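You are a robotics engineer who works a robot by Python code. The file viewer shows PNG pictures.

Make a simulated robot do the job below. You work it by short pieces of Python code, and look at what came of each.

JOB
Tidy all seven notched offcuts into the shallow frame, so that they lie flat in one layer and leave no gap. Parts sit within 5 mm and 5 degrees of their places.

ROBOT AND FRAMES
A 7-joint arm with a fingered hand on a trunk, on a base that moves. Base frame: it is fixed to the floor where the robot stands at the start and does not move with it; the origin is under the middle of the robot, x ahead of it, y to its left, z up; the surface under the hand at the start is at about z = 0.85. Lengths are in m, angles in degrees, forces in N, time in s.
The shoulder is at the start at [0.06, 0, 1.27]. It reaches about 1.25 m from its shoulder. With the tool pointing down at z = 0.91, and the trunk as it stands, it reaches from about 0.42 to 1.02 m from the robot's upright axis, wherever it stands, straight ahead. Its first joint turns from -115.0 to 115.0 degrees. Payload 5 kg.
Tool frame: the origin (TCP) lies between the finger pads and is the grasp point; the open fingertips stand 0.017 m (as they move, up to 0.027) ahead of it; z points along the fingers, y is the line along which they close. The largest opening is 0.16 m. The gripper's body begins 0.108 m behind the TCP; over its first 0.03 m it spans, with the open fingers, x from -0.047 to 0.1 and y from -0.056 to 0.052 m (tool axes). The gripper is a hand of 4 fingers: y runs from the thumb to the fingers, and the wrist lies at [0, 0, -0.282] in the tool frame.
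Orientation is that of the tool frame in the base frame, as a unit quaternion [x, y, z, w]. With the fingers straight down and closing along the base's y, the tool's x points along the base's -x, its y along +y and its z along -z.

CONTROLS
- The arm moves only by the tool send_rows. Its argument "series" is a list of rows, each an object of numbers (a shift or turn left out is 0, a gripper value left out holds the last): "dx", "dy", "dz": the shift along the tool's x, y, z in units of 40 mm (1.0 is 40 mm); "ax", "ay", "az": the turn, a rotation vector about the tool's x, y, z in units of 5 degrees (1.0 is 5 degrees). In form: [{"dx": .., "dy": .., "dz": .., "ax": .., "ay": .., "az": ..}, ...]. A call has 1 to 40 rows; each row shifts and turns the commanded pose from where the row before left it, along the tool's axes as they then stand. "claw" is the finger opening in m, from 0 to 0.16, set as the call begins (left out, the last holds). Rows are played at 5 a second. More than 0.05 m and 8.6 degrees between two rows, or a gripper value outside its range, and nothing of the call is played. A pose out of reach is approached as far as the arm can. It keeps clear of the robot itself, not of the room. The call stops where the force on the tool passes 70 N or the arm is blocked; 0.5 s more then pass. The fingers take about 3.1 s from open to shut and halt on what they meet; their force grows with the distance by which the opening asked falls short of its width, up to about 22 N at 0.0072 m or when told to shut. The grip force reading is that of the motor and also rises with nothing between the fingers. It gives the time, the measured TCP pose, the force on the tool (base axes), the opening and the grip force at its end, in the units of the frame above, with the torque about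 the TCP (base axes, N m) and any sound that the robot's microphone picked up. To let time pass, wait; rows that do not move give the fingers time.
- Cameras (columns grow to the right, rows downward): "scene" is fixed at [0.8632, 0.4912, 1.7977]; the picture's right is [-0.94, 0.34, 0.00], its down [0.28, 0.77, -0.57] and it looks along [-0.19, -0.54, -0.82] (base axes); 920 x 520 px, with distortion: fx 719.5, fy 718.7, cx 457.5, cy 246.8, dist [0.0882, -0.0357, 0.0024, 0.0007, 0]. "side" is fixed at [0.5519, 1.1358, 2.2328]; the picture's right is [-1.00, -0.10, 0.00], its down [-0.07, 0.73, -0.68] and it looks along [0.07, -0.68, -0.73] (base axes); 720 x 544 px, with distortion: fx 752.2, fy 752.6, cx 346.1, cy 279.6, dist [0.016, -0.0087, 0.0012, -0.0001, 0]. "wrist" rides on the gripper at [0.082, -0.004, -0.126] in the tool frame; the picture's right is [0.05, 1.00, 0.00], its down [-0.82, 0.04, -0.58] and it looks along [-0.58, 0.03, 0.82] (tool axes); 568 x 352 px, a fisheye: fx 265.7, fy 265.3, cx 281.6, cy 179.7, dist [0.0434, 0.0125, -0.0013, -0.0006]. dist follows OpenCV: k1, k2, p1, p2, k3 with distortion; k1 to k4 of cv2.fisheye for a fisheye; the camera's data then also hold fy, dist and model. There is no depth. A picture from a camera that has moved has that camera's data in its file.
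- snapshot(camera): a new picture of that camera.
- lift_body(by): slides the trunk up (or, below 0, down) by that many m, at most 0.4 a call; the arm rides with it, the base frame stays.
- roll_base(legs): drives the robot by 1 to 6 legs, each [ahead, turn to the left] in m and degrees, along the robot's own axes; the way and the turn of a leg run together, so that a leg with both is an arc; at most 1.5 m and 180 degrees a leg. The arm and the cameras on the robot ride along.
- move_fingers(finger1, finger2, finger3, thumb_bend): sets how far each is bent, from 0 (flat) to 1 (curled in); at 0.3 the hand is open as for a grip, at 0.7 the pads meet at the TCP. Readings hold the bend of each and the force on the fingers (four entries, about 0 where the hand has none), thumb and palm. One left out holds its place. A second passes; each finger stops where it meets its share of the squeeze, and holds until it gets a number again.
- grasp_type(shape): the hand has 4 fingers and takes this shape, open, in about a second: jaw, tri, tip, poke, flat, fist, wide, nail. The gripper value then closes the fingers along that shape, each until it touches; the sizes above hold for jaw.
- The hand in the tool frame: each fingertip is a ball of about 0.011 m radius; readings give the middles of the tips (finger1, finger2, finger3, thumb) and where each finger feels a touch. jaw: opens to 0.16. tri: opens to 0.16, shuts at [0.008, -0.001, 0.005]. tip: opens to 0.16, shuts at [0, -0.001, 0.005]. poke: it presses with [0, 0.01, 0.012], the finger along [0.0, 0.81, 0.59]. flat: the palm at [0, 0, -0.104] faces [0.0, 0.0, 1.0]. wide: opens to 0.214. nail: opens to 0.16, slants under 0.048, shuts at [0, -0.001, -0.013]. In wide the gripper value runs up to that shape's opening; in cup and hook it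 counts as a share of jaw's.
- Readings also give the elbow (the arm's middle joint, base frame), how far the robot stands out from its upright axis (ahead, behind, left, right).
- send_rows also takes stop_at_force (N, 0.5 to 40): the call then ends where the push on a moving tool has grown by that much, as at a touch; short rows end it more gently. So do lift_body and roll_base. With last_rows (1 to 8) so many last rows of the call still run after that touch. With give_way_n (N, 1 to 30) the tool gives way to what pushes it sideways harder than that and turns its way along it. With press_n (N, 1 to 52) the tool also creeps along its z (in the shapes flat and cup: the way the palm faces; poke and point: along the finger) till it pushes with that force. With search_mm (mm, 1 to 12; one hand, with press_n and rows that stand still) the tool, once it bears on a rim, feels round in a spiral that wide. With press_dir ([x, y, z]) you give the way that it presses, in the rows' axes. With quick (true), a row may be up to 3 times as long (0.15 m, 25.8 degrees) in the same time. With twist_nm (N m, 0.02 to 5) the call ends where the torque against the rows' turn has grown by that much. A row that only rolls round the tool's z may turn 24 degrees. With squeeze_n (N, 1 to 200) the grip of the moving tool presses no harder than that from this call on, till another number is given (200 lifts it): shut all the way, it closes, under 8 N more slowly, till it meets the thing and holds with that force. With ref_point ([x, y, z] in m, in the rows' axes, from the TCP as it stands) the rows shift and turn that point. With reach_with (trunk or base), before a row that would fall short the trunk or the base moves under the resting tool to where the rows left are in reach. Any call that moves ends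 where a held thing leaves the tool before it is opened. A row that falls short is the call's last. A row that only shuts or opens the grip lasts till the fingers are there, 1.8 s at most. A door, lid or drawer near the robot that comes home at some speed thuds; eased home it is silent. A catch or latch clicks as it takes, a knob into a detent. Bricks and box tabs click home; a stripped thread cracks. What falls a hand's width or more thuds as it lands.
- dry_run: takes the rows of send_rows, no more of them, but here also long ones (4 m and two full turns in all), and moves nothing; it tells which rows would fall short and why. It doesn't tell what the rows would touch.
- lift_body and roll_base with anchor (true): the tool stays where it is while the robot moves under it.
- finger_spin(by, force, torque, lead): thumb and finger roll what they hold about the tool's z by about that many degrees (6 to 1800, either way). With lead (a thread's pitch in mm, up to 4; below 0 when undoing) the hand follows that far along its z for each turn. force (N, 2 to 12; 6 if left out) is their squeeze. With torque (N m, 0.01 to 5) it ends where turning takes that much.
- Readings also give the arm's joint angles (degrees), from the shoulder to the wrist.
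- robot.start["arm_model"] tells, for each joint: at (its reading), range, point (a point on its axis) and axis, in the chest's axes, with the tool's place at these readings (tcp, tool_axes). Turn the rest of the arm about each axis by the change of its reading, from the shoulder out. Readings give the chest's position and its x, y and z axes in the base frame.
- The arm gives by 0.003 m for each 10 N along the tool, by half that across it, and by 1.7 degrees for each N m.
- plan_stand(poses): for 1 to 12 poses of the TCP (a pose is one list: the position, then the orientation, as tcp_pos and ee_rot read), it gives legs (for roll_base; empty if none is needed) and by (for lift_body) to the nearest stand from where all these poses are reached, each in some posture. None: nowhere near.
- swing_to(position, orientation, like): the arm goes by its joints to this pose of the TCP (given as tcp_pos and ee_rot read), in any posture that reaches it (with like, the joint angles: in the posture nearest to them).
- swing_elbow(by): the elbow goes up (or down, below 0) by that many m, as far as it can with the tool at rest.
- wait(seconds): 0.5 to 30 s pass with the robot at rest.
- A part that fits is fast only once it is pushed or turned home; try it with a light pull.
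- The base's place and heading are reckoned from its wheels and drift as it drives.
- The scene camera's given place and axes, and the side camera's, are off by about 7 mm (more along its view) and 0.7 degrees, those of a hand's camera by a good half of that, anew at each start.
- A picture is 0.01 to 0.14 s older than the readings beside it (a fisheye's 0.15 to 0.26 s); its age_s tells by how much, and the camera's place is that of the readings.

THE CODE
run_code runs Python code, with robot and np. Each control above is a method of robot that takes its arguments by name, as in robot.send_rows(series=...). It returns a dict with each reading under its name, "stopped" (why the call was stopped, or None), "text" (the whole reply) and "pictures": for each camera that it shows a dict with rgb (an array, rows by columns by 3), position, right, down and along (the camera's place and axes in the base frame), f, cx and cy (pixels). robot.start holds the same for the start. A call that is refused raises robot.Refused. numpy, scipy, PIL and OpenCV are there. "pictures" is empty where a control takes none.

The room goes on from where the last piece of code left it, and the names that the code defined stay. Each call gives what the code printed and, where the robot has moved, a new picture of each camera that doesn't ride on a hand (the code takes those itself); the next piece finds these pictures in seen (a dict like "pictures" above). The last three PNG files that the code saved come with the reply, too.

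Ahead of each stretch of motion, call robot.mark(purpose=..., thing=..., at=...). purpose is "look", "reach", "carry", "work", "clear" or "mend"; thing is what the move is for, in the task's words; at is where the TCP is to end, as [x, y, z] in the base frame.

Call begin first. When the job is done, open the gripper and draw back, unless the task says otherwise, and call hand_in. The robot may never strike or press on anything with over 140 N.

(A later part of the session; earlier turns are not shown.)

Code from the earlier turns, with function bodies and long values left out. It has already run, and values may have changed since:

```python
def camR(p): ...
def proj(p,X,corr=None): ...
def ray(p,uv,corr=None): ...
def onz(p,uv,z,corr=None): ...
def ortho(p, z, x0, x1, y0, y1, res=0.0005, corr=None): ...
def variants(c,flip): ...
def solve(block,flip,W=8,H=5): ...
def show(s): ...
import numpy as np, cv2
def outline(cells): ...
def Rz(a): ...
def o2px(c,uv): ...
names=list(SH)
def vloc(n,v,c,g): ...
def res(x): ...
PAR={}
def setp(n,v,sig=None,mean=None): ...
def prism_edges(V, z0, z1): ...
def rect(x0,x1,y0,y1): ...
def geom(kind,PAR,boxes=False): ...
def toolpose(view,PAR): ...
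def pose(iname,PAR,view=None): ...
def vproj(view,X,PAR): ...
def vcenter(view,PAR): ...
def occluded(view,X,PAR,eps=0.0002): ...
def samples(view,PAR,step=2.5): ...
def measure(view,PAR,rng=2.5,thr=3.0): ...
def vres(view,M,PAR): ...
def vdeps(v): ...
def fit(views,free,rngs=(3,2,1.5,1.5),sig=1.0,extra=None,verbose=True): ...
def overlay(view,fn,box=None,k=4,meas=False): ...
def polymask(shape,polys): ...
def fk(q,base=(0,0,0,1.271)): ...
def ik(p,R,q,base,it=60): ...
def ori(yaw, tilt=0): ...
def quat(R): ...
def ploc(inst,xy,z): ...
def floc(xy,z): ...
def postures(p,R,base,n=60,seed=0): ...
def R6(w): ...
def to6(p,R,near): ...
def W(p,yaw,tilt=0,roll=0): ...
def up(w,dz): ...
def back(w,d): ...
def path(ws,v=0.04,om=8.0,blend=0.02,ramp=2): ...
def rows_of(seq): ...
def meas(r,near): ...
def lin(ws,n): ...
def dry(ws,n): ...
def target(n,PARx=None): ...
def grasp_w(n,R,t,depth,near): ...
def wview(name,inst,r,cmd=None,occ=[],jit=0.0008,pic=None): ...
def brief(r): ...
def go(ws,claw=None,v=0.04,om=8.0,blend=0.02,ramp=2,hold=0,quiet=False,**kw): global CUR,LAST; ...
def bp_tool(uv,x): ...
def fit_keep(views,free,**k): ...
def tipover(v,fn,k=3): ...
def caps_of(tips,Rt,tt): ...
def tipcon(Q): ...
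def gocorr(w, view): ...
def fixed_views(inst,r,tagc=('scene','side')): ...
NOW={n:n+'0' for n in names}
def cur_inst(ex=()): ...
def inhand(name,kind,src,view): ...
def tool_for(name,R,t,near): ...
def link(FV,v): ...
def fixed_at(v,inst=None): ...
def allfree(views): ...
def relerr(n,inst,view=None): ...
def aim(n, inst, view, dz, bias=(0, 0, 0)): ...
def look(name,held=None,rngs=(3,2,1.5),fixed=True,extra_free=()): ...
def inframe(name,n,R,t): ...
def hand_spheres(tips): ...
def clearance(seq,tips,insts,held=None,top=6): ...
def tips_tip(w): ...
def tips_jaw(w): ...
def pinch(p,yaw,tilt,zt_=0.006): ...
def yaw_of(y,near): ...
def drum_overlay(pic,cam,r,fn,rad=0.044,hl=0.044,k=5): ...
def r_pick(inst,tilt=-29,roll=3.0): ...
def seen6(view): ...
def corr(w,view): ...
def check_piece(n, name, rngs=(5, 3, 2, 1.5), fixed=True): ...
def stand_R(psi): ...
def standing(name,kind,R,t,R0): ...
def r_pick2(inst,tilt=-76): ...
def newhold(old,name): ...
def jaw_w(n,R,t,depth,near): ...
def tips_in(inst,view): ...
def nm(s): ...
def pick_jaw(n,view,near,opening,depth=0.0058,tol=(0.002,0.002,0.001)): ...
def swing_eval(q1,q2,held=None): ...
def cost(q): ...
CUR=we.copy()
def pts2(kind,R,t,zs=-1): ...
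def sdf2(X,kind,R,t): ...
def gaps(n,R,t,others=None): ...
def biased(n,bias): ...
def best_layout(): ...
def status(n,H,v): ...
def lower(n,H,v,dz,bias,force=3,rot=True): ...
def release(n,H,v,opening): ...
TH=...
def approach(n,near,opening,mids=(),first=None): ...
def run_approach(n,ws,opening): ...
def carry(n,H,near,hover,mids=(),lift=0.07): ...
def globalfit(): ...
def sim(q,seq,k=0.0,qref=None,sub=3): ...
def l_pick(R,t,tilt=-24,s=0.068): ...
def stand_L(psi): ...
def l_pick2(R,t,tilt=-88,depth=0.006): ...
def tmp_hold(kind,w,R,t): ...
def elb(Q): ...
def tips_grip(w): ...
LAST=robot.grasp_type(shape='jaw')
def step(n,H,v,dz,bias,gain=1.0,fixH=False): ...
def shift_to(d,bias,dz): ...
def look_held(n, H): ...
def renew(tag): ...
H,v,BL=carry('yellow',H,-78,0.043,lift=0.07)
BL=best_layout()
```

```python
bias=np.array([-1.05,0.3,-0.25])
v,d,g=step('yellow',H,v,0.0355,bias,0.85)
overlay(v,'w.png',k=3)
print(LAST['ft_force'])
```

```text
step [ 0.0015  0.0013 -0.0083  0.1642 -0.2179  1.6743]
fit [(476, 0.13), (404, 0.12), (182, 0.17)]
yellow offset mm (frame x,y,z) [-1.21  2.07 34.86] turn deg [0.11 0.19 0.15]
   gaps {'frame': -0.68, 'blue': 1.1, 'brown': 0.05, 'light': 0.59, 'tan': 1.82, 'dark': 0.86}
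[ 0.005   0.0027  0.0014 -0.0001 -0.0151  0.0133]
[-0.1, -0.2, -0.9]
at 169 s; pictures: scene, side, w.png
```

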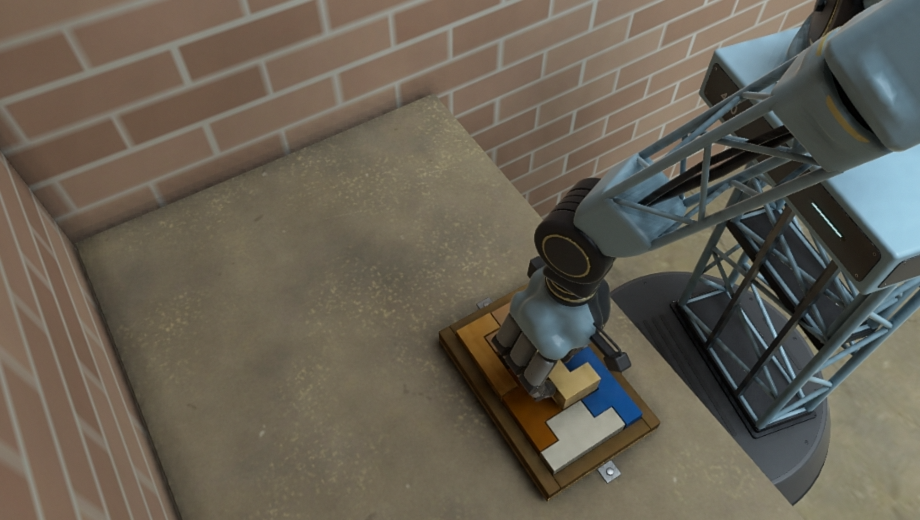

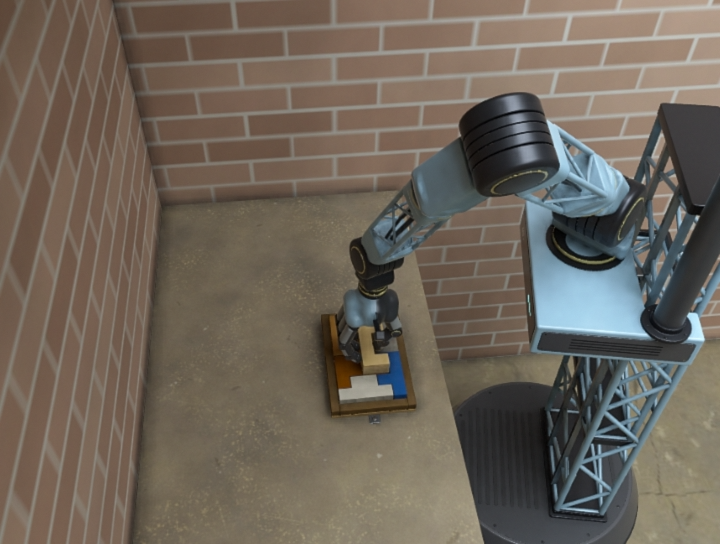

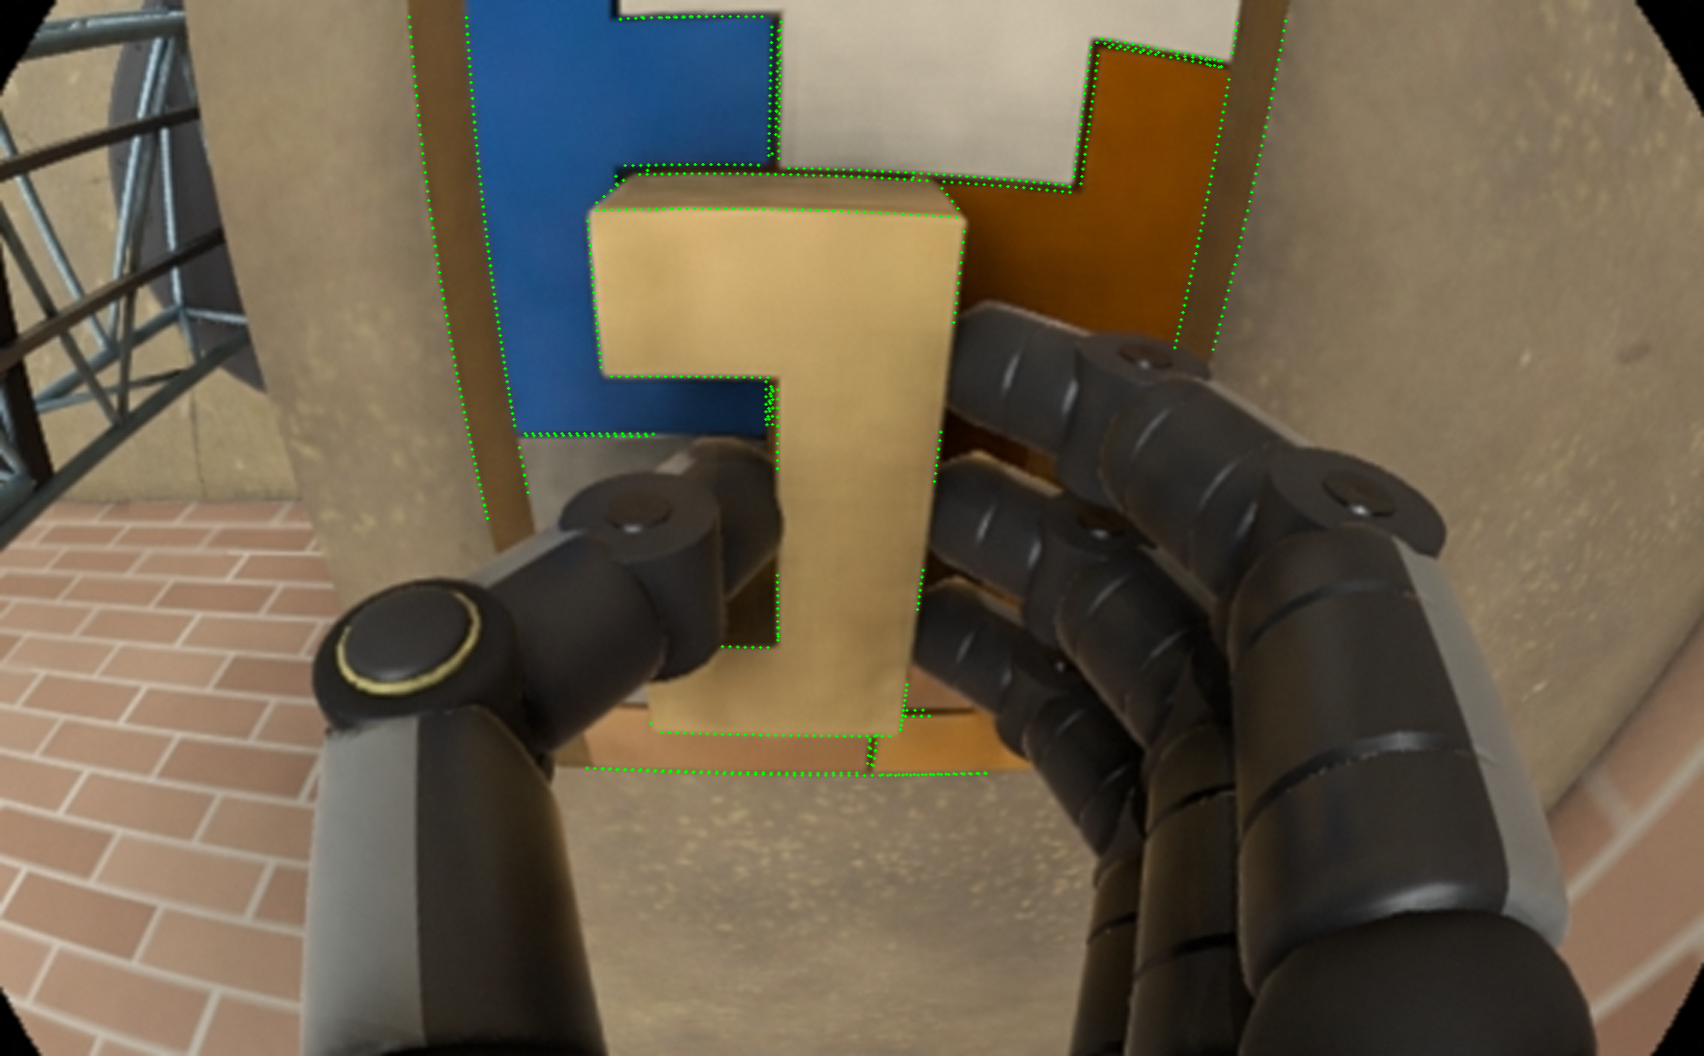

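```python
v,d,g=step('yellow',H,v,0.0338,bias,0.85)
overlay(v,'w.png',k=3)
print(LAST['ft_force'])
```

```text
step [-0.0014 -0.0005 -0.0011 -0.3328  0.1647  0.0926]
fit [(519, 0.13), (410, 0.11), (187, 0.17)]
yellow offset mm (frame x,y,z) [-0.74 -1.46 33.59] turn deg [ 0.13  0.26 -0.56]
   gaps {'frame': 3.28, 'blue': 0.25, 'brown': 2.86, 'light': 1.07, 'tan': 1.06, 'dark': -0.46}
[ 0.0043  0.0026  0.0022 -0.0001 -0.0152  0.0133]
[-0.3, -0.3, -0.2]
at 170 s; pictures: scene, side, w.png
```

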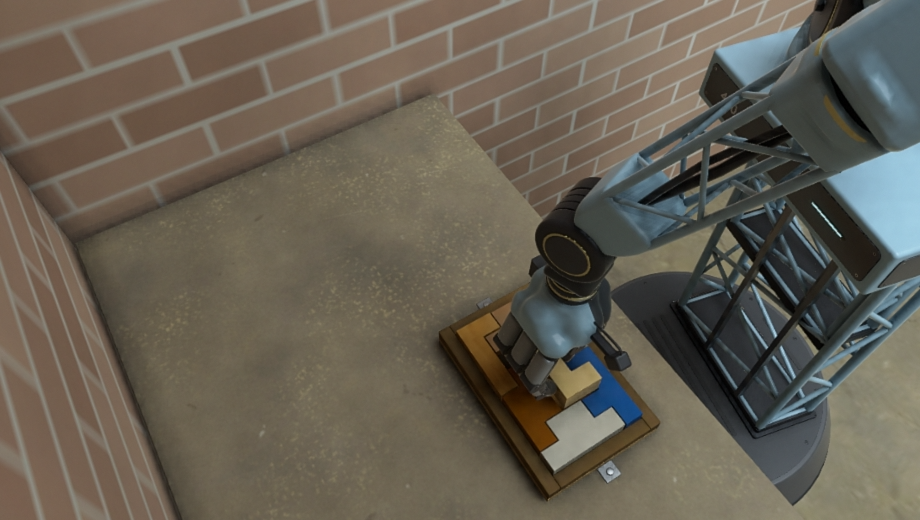

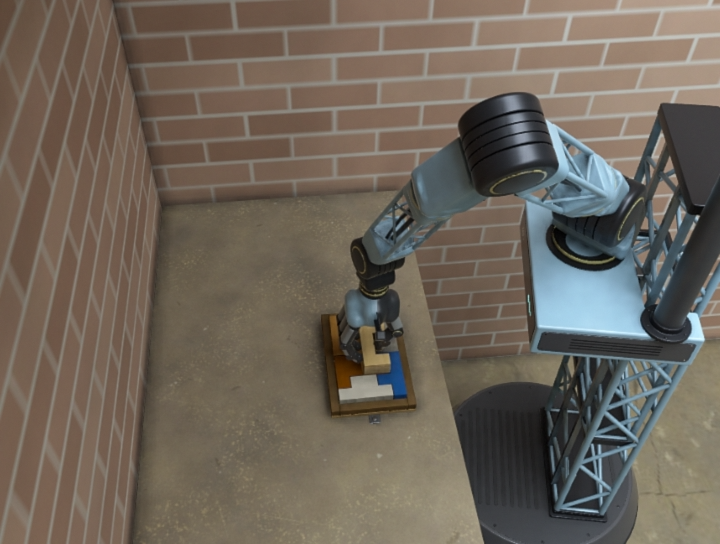

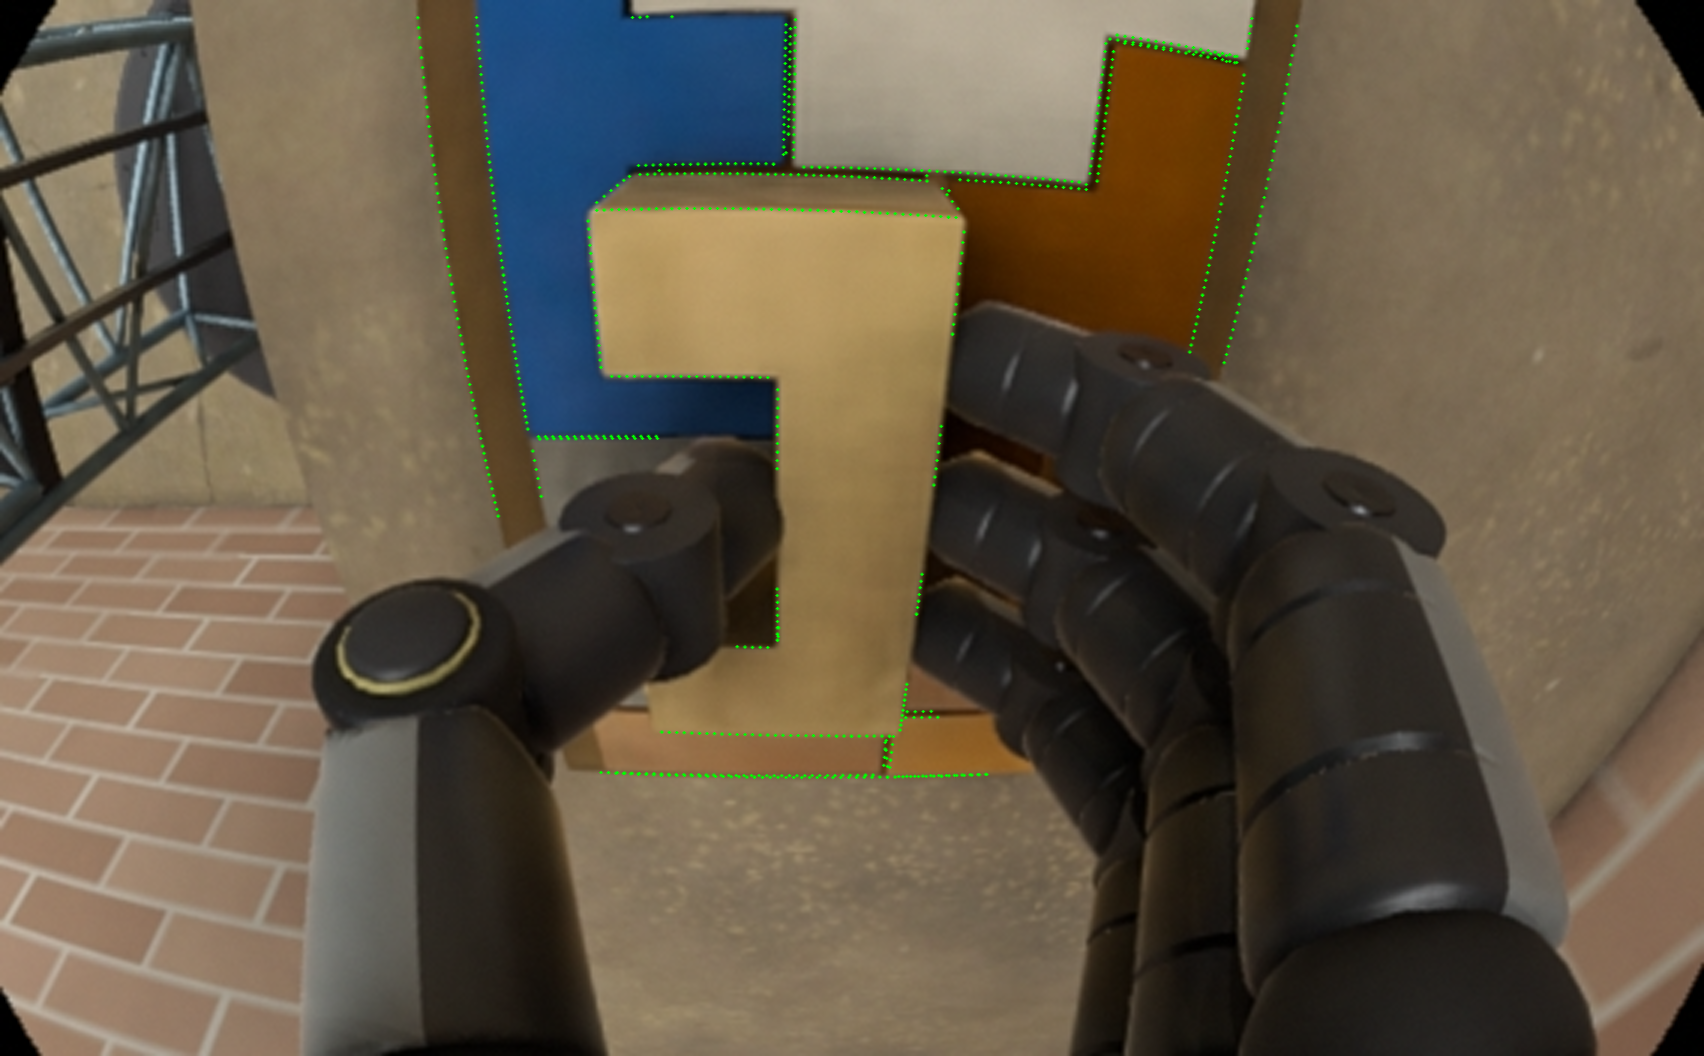

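```python
print(LAST['tcp_pos'],CUR, seen6(v))
Rf,_=pose('frame',PAR)
w=CUR.copy(); w[:3]+=Rf@np.array([-0.1,0.55,-0.5])/1000
r=go([w],v=0.004,ramp=0,hold=1,quiet=True)
v,FV=look(nm('v'),H); d,a,g=status('yellow',H,v); print(PAR[H]); print(LAST['tcp_pos'],CUR,seen6(v),LAST['ft_force'])
```

```text
[0.6009, 0.1223, 0.9241] [  0.6012   0.1245   0.9229 -78.7788   0.0298  -2.3957] [  0.6001   0.1227   0.9231 -78.6066  -0.0465  -2.4373]
fit [(491, 0.12), (411, 0.12), (187, 0.16)]
yellow offset mm (frame x,y,z) [-0.93 -1.3  33.37] turn deg [ 0.19  0.21 -0.42]
   gaps {'frame': 3.03, 'blue': 0.42, 'brown': 2.83, 'light': 0.88, 'tan': 1.3, 'dark': -0.15}
[ 0.0045  0.0028  0.0017 -0.0001 -0.0151  0.0133]
[0.6021, 0.1237, 0.9223] [  0.6017   0.1247   0.9224 -78.7788   0.0298  -2.3957] [  0.6002   0.123    0.9228 -78.4919   0.0159  -2.5036] [0.2, 0.4, -1.0]
at 170 s; pictures: scene, side
```

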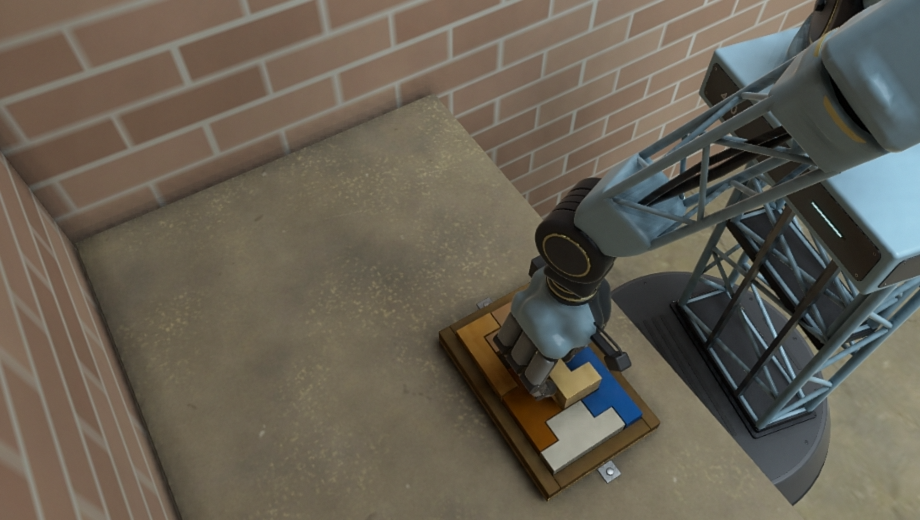

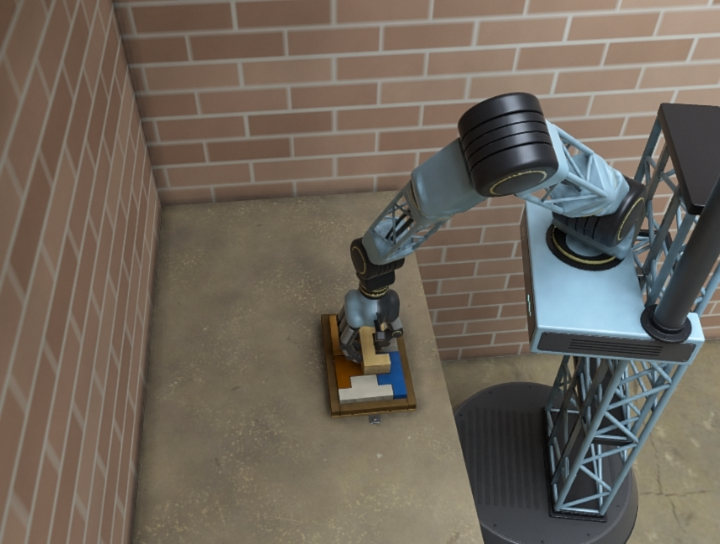

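```python
w=CUR.copy(); w[:3]+=Rf@np.array([0.0,1.0,-0.5])/1000
r=go([w],v=0.004,ramp=0,hold=1,quiet=True)
v,FV=look(nm('v'),H); d,a,g=status('yellow',H,v); print(PAR[H]); print(LAST['tcp_pos'],CUR,seen6(v),LAST['ft_force'])
```

```text
fit [(439, 0.13), (402, 0.12), (183, 0.17)]
yellow offset mm (frame x,y,z) [-1.79  0.2  32.36] turn deg [-0.03  0.2  -0.52]
   gaps {'frame': 1.73, 'blue': 0.26, 'brown': 1.28, 'light': 0.02, 'tan': 2.07, 'dark': 1.12}
[ 0.0063  0.0029  0.0018 -0.0001 -0.0152  0.0133]
[0.6026, 0.1246, 0.9223] [  0.6027   0.1249   0.9219 -78.7788   0.0298  -2.3957] [  0.6015   0.1241   0.9218 -78.5888   0.0307  -2.3873] [0.3, 0.0, -0.7]
at 171 s; pictures: scene, side
```

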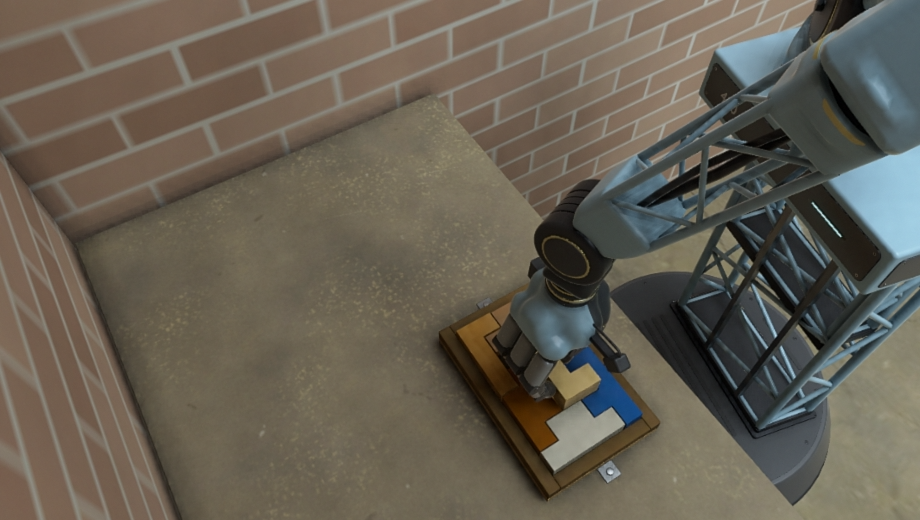

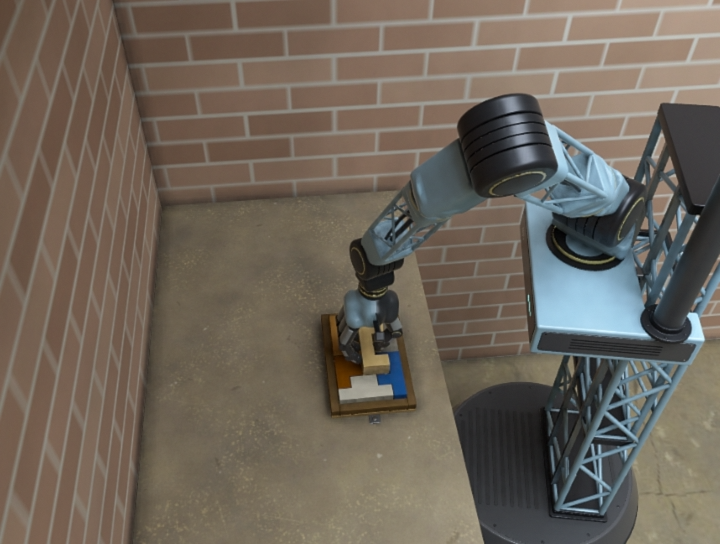

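```python
w1=CUR.copy(); w1[:3]+=Rf@np.array([0.65,0.0,-0.3])/1000
w2=w1.copy(); w2[2]-=0.0135
r=go([w1,w2],v=0.004,ramp=0,blend=0,stop_at_force=3)
H2,v,d,g=look_held('yellow',H); overlay(v,'w.png',k=3); tips_in(H2,v)
```

```text
t 172.4 stop stopped in row 4: the force on the tool changed by as much as was asked; the commanded pose now lies on the row's line, as far along as the tool got tcp [  0.6014   0.1231   0.9096 -78.4675  -0.0783  -2.4526] F [-0.1, 0.2, 1.1] T [-0.09, 0.01, 0.01] w 0.0244 gf 14.7 ff [4.2, 4.5, 4.9, 0.0, 15.2, 0.1]
   tips [[0.0299, 0.0224, 0.0065], [0.0, 0.0223, 0.0061], [-0.0299, 0.0219, 0.0063], [-0.0001, -0.0252, 0.0039]] q [-53.1, 45.9, -41.6, 135.9, 82.9, 28.2, -70.8]
    touch: [[0.0299, 0.014, 0.0058], [0.0006, 0.0132, 0.0057], [-0.03, 0.0142, 0.0047], [0.0003, -0.0153, 0.0058]]
    joints allow a turn about the tool's z of: [240.0, -250.0]
    stopped in row 4: the force on the tool changed by as much as was asked; the commanded pose now lies on the row's line, as far along as the tool got
   cmd [  0.6014   0.1231   0.9096 -78.4675  -0.0783  -2.4526]
fit [(535, 0.11), (413, 0.12), (187, 0.15)]
yellow offset mm (frame x,y,z) [-1.25  0.12 20.79] turn deg [-0.06  0.2  -0.4 ]
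   gaps {'frame': 1.74, 'blue': 0.86, 'brown': 1.49, 'light': 0.55, 'tan': 1.6, 'dark': 1.02}
[ 0.0002 -0.0008  0.0001 -0.      0.     -0.    ]
tips in piece [[30.0, -37.2, 8.3], [0.1, -37.1, 8.8], [-29.8, -36.7, 8.7], [0.0, 10.5, 9.0]]
at 172 s; pictures: scene, side, w.png
```

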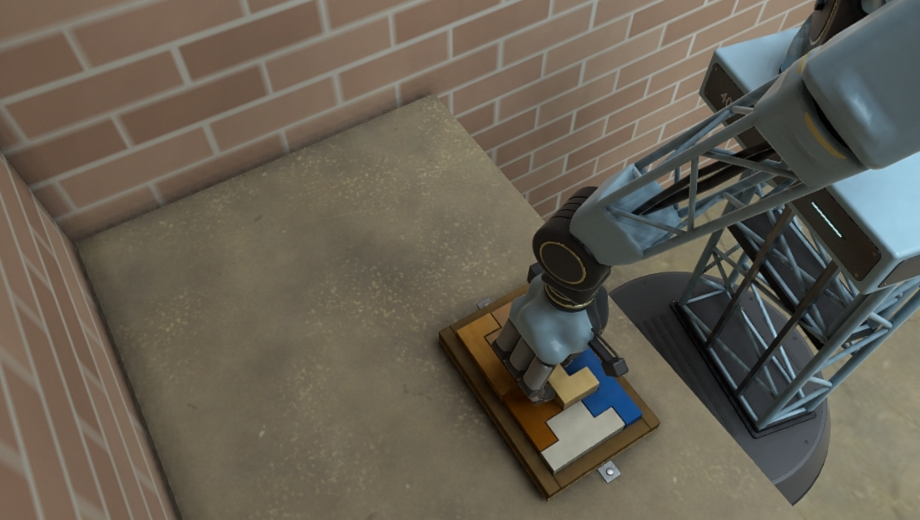

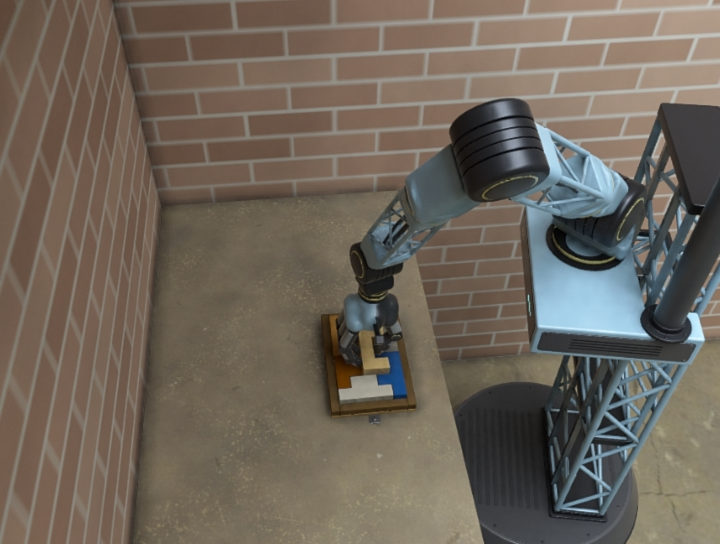

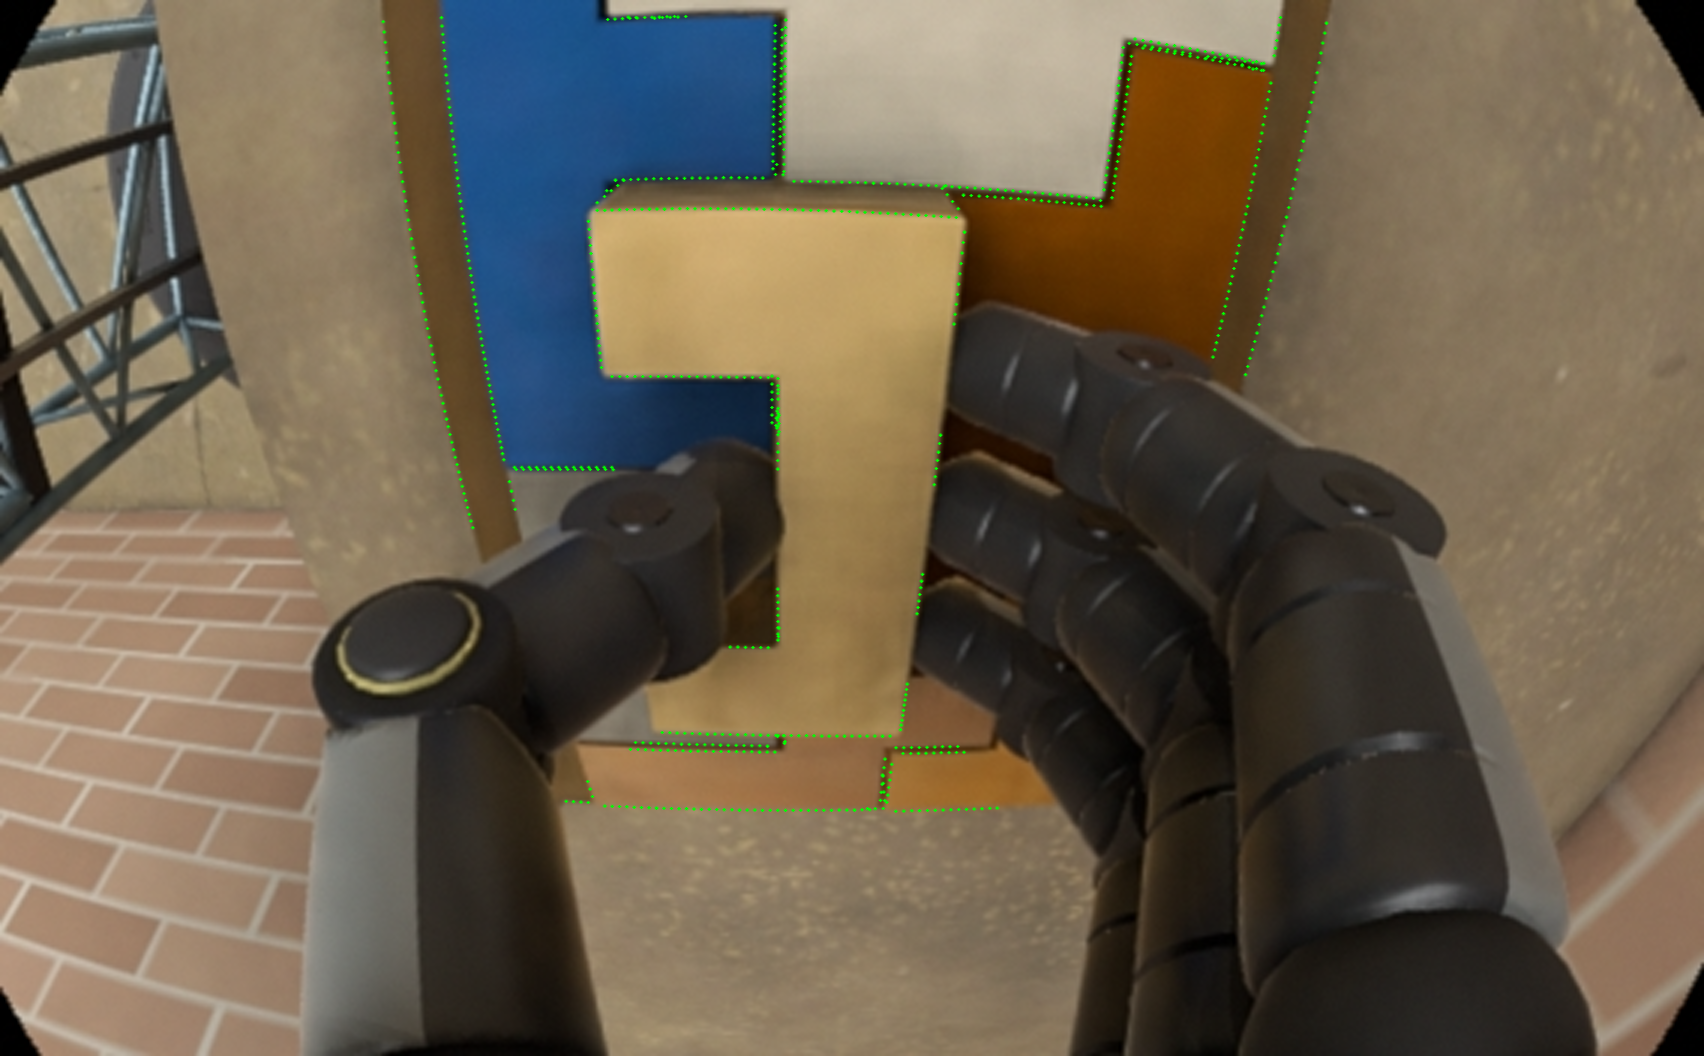

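```python
robot.mark(purpose='clear',thing=TH['yellow'],at=list(map(float,up(CUR,0.06)[:3])))
r=go([up(CUR,0.001)],v=0.004,ramp=0,claw=0.036,hold=1)
print(r['text'])
Ry,ty=pose(H2,PAR,v)
inframe('yellowF','yellow',Ry,ty)
v2,FV=look(nm('v'),extra_free=['yellowF'],rngs=(4,3,2,1.5)); d,a=relerr('yellow','yellowF'); print(gaps('yellow',*pose('yellowF',PAR))); overlay(v2,'a.png',k=3)
```

```text
t 173.2 stop None tcp [  0.6011   0.1237   0.9127 -78.5544   0.0086  -2.5235] F [-0.1, 0.6, -0.2] T [-0.02, -0.01, 0.04] w 0.0269 gf 0.1 ff [0.1, 0.0, 0.0, 0.0, 0.5, 0.0]
   tips [[0.0302, 0.0239, 0.0062], [0.0, 0.0243, 0.0067], [-0.0305, 0.0233, 0.0067], [-0.0007, -0.0274, 0.0038]] q [-53.1, 45.6, -41.7, 136.0, 82.8, 28.2, -70.8]
    touch: [-, -, -, [0.0007, -0.0151, 0.0064]]
    joints allow a turn about the tool's z of: [240.0, -250.0]
   cmd [  0.6014   0.1231   0.9106 -78.4675  -0.0783  -2.4526]
time: 173.2
tcp_pos: [0.6011, 0.1237, 0.9127]
ee_rot: [0.633, 0.774, 0.017, 0.014]
ft_force: [-0.1, 0.6, -0.2]
ft_torque: [-0.02, -0.01, 0.04]
grip_width: 0.0269
grip_force: 0.1
shape: jaw
bend: [0.64, 0.63, 0.63, 0.63]
finger forces: [0.1, 0.0, 0.0, 0.0, 0.5, 0.0]
fingertips: [[0.0302, 0.0239, 0.0062], [0.0, 0.0243, 0.0067], [-0.0305, 0.0233, 0.0067], [-0.0007, -0.0274, 0.0038]]
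touch: [-, -, -, [0.0007, -0.0151, 0.0064]]
joint angles: [-53.1, 45.6, -41.7, 136.0, 82.8, 28.2, -70.8]
elbow: [0.4234, 0.286, 1.5913]
joints allow a turn about the tool's z of: [240.0, -250.0]
trunk travel left (down, up): [-0.621, 0.369]
robot x, y, heading: [0.1113, -0.0037, -0.1]
stands out: [0.569, 0.31, 0.377, 0.35]
chest position: [0.1123, 0.0005, 1.2656]
chest axes: [[1.0, -0.0003, -0.0001], [0.0003, 1.0, -0.0002], [0.0001, 0.0002, 1.0]]
fit [(411, 0.15), (382, 0.16), (168, 0.21)]
yellow offset mm (frame x,y,z) [-0.7   0.23  0.  ] turn deg [0.   0.   0.19]
{'frame': 1.16, 'blue': 1.14, 'brown': 1.96, 'light': 1.15, 'tan': 1.29, 'dark': 0.28}
at 173 s; pictures: scene, side, a.png
```

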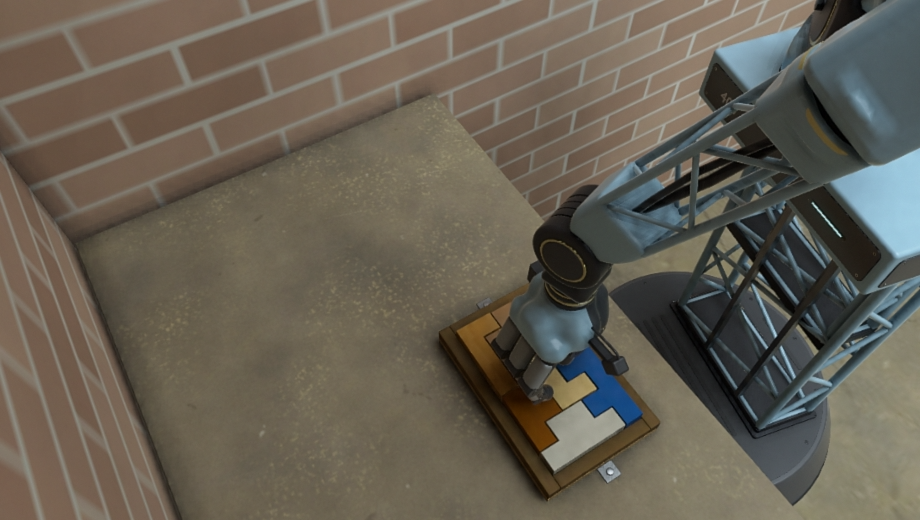

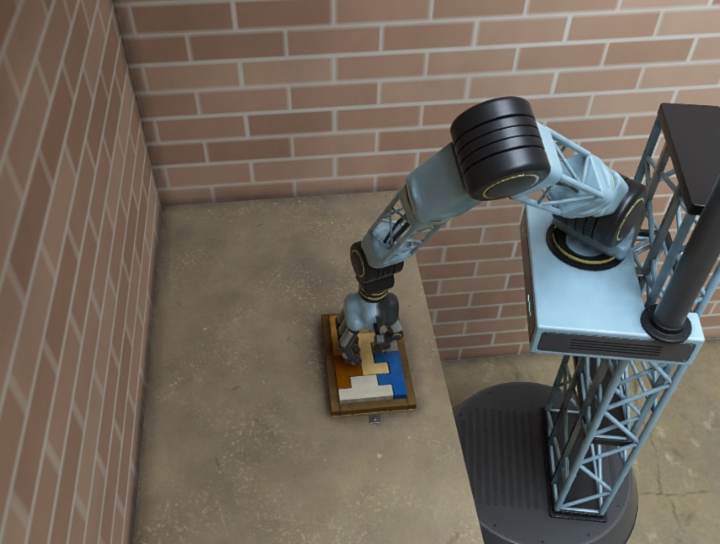

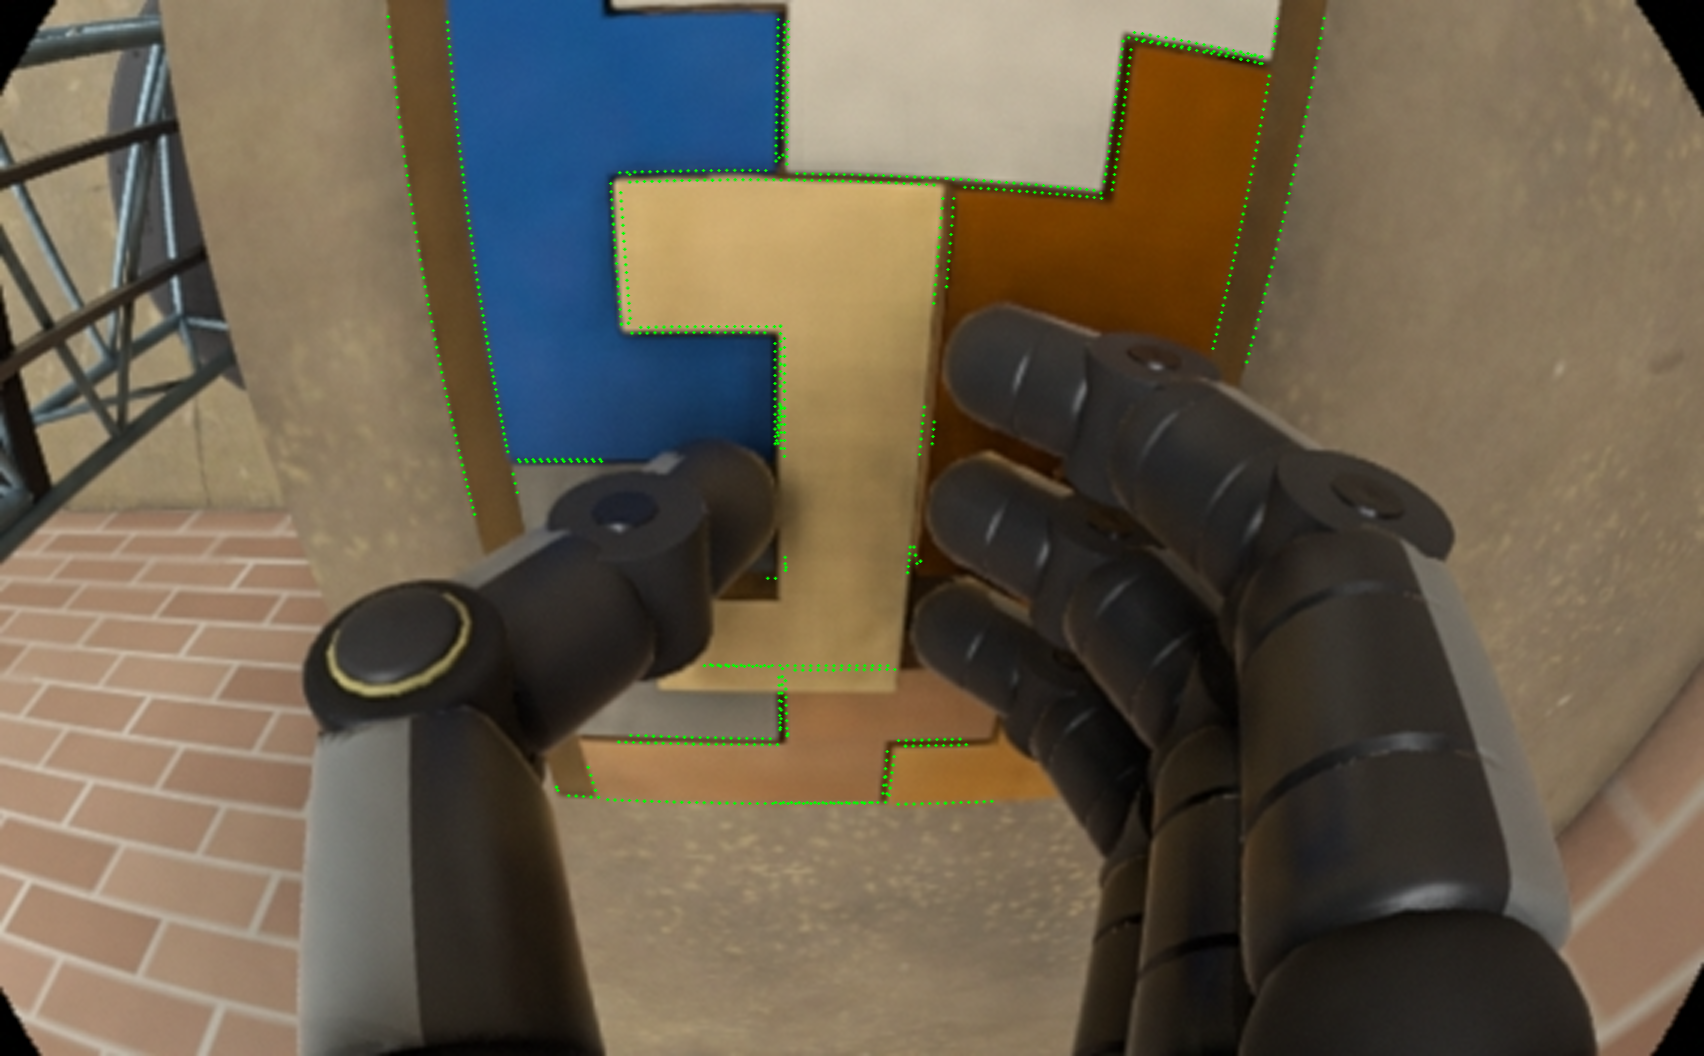

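```python
v2,FV=look(nm('v'),extra_free=['yellowF'],rngs=(4,3,2,1.5)); d,a=relerr('yellow','yellowF'); print(gaps('yellow',*pose('yellowF',PAR))); overlay(v2,'a.png',k=3)
s=robot.snapshot(camera='scene'); print(s['text'])
from PIL import Image
im=s['pictures']['scene']['rgb']; Image.fromarray(im[260:510,420:680]).resize((1040,1000),Image.BICUBIC).save('s.png')
s=robot.snapshot(camera='side')
im=s['pictures']['side']['rgb']; Image.fromarray(im[290:430,300:440]).resize((980,980),Image.BICUBIC).save('t.png')
```

```text
fit [(418, 0.19), (381, 0.16), (168, 0.21)]
yellow offset mm (frame x,y,z) [-0.38  0.2   0.  ] turn deg [0.   0.   0.13]
{'frame': 1.24, 'blue': 0.85, 'brown': 1.93, 'light': 1.47, 'tan': 0.94, 'dark': -0.01}
taken
at 173 s; pictures: a.png, s.png, t.png
```

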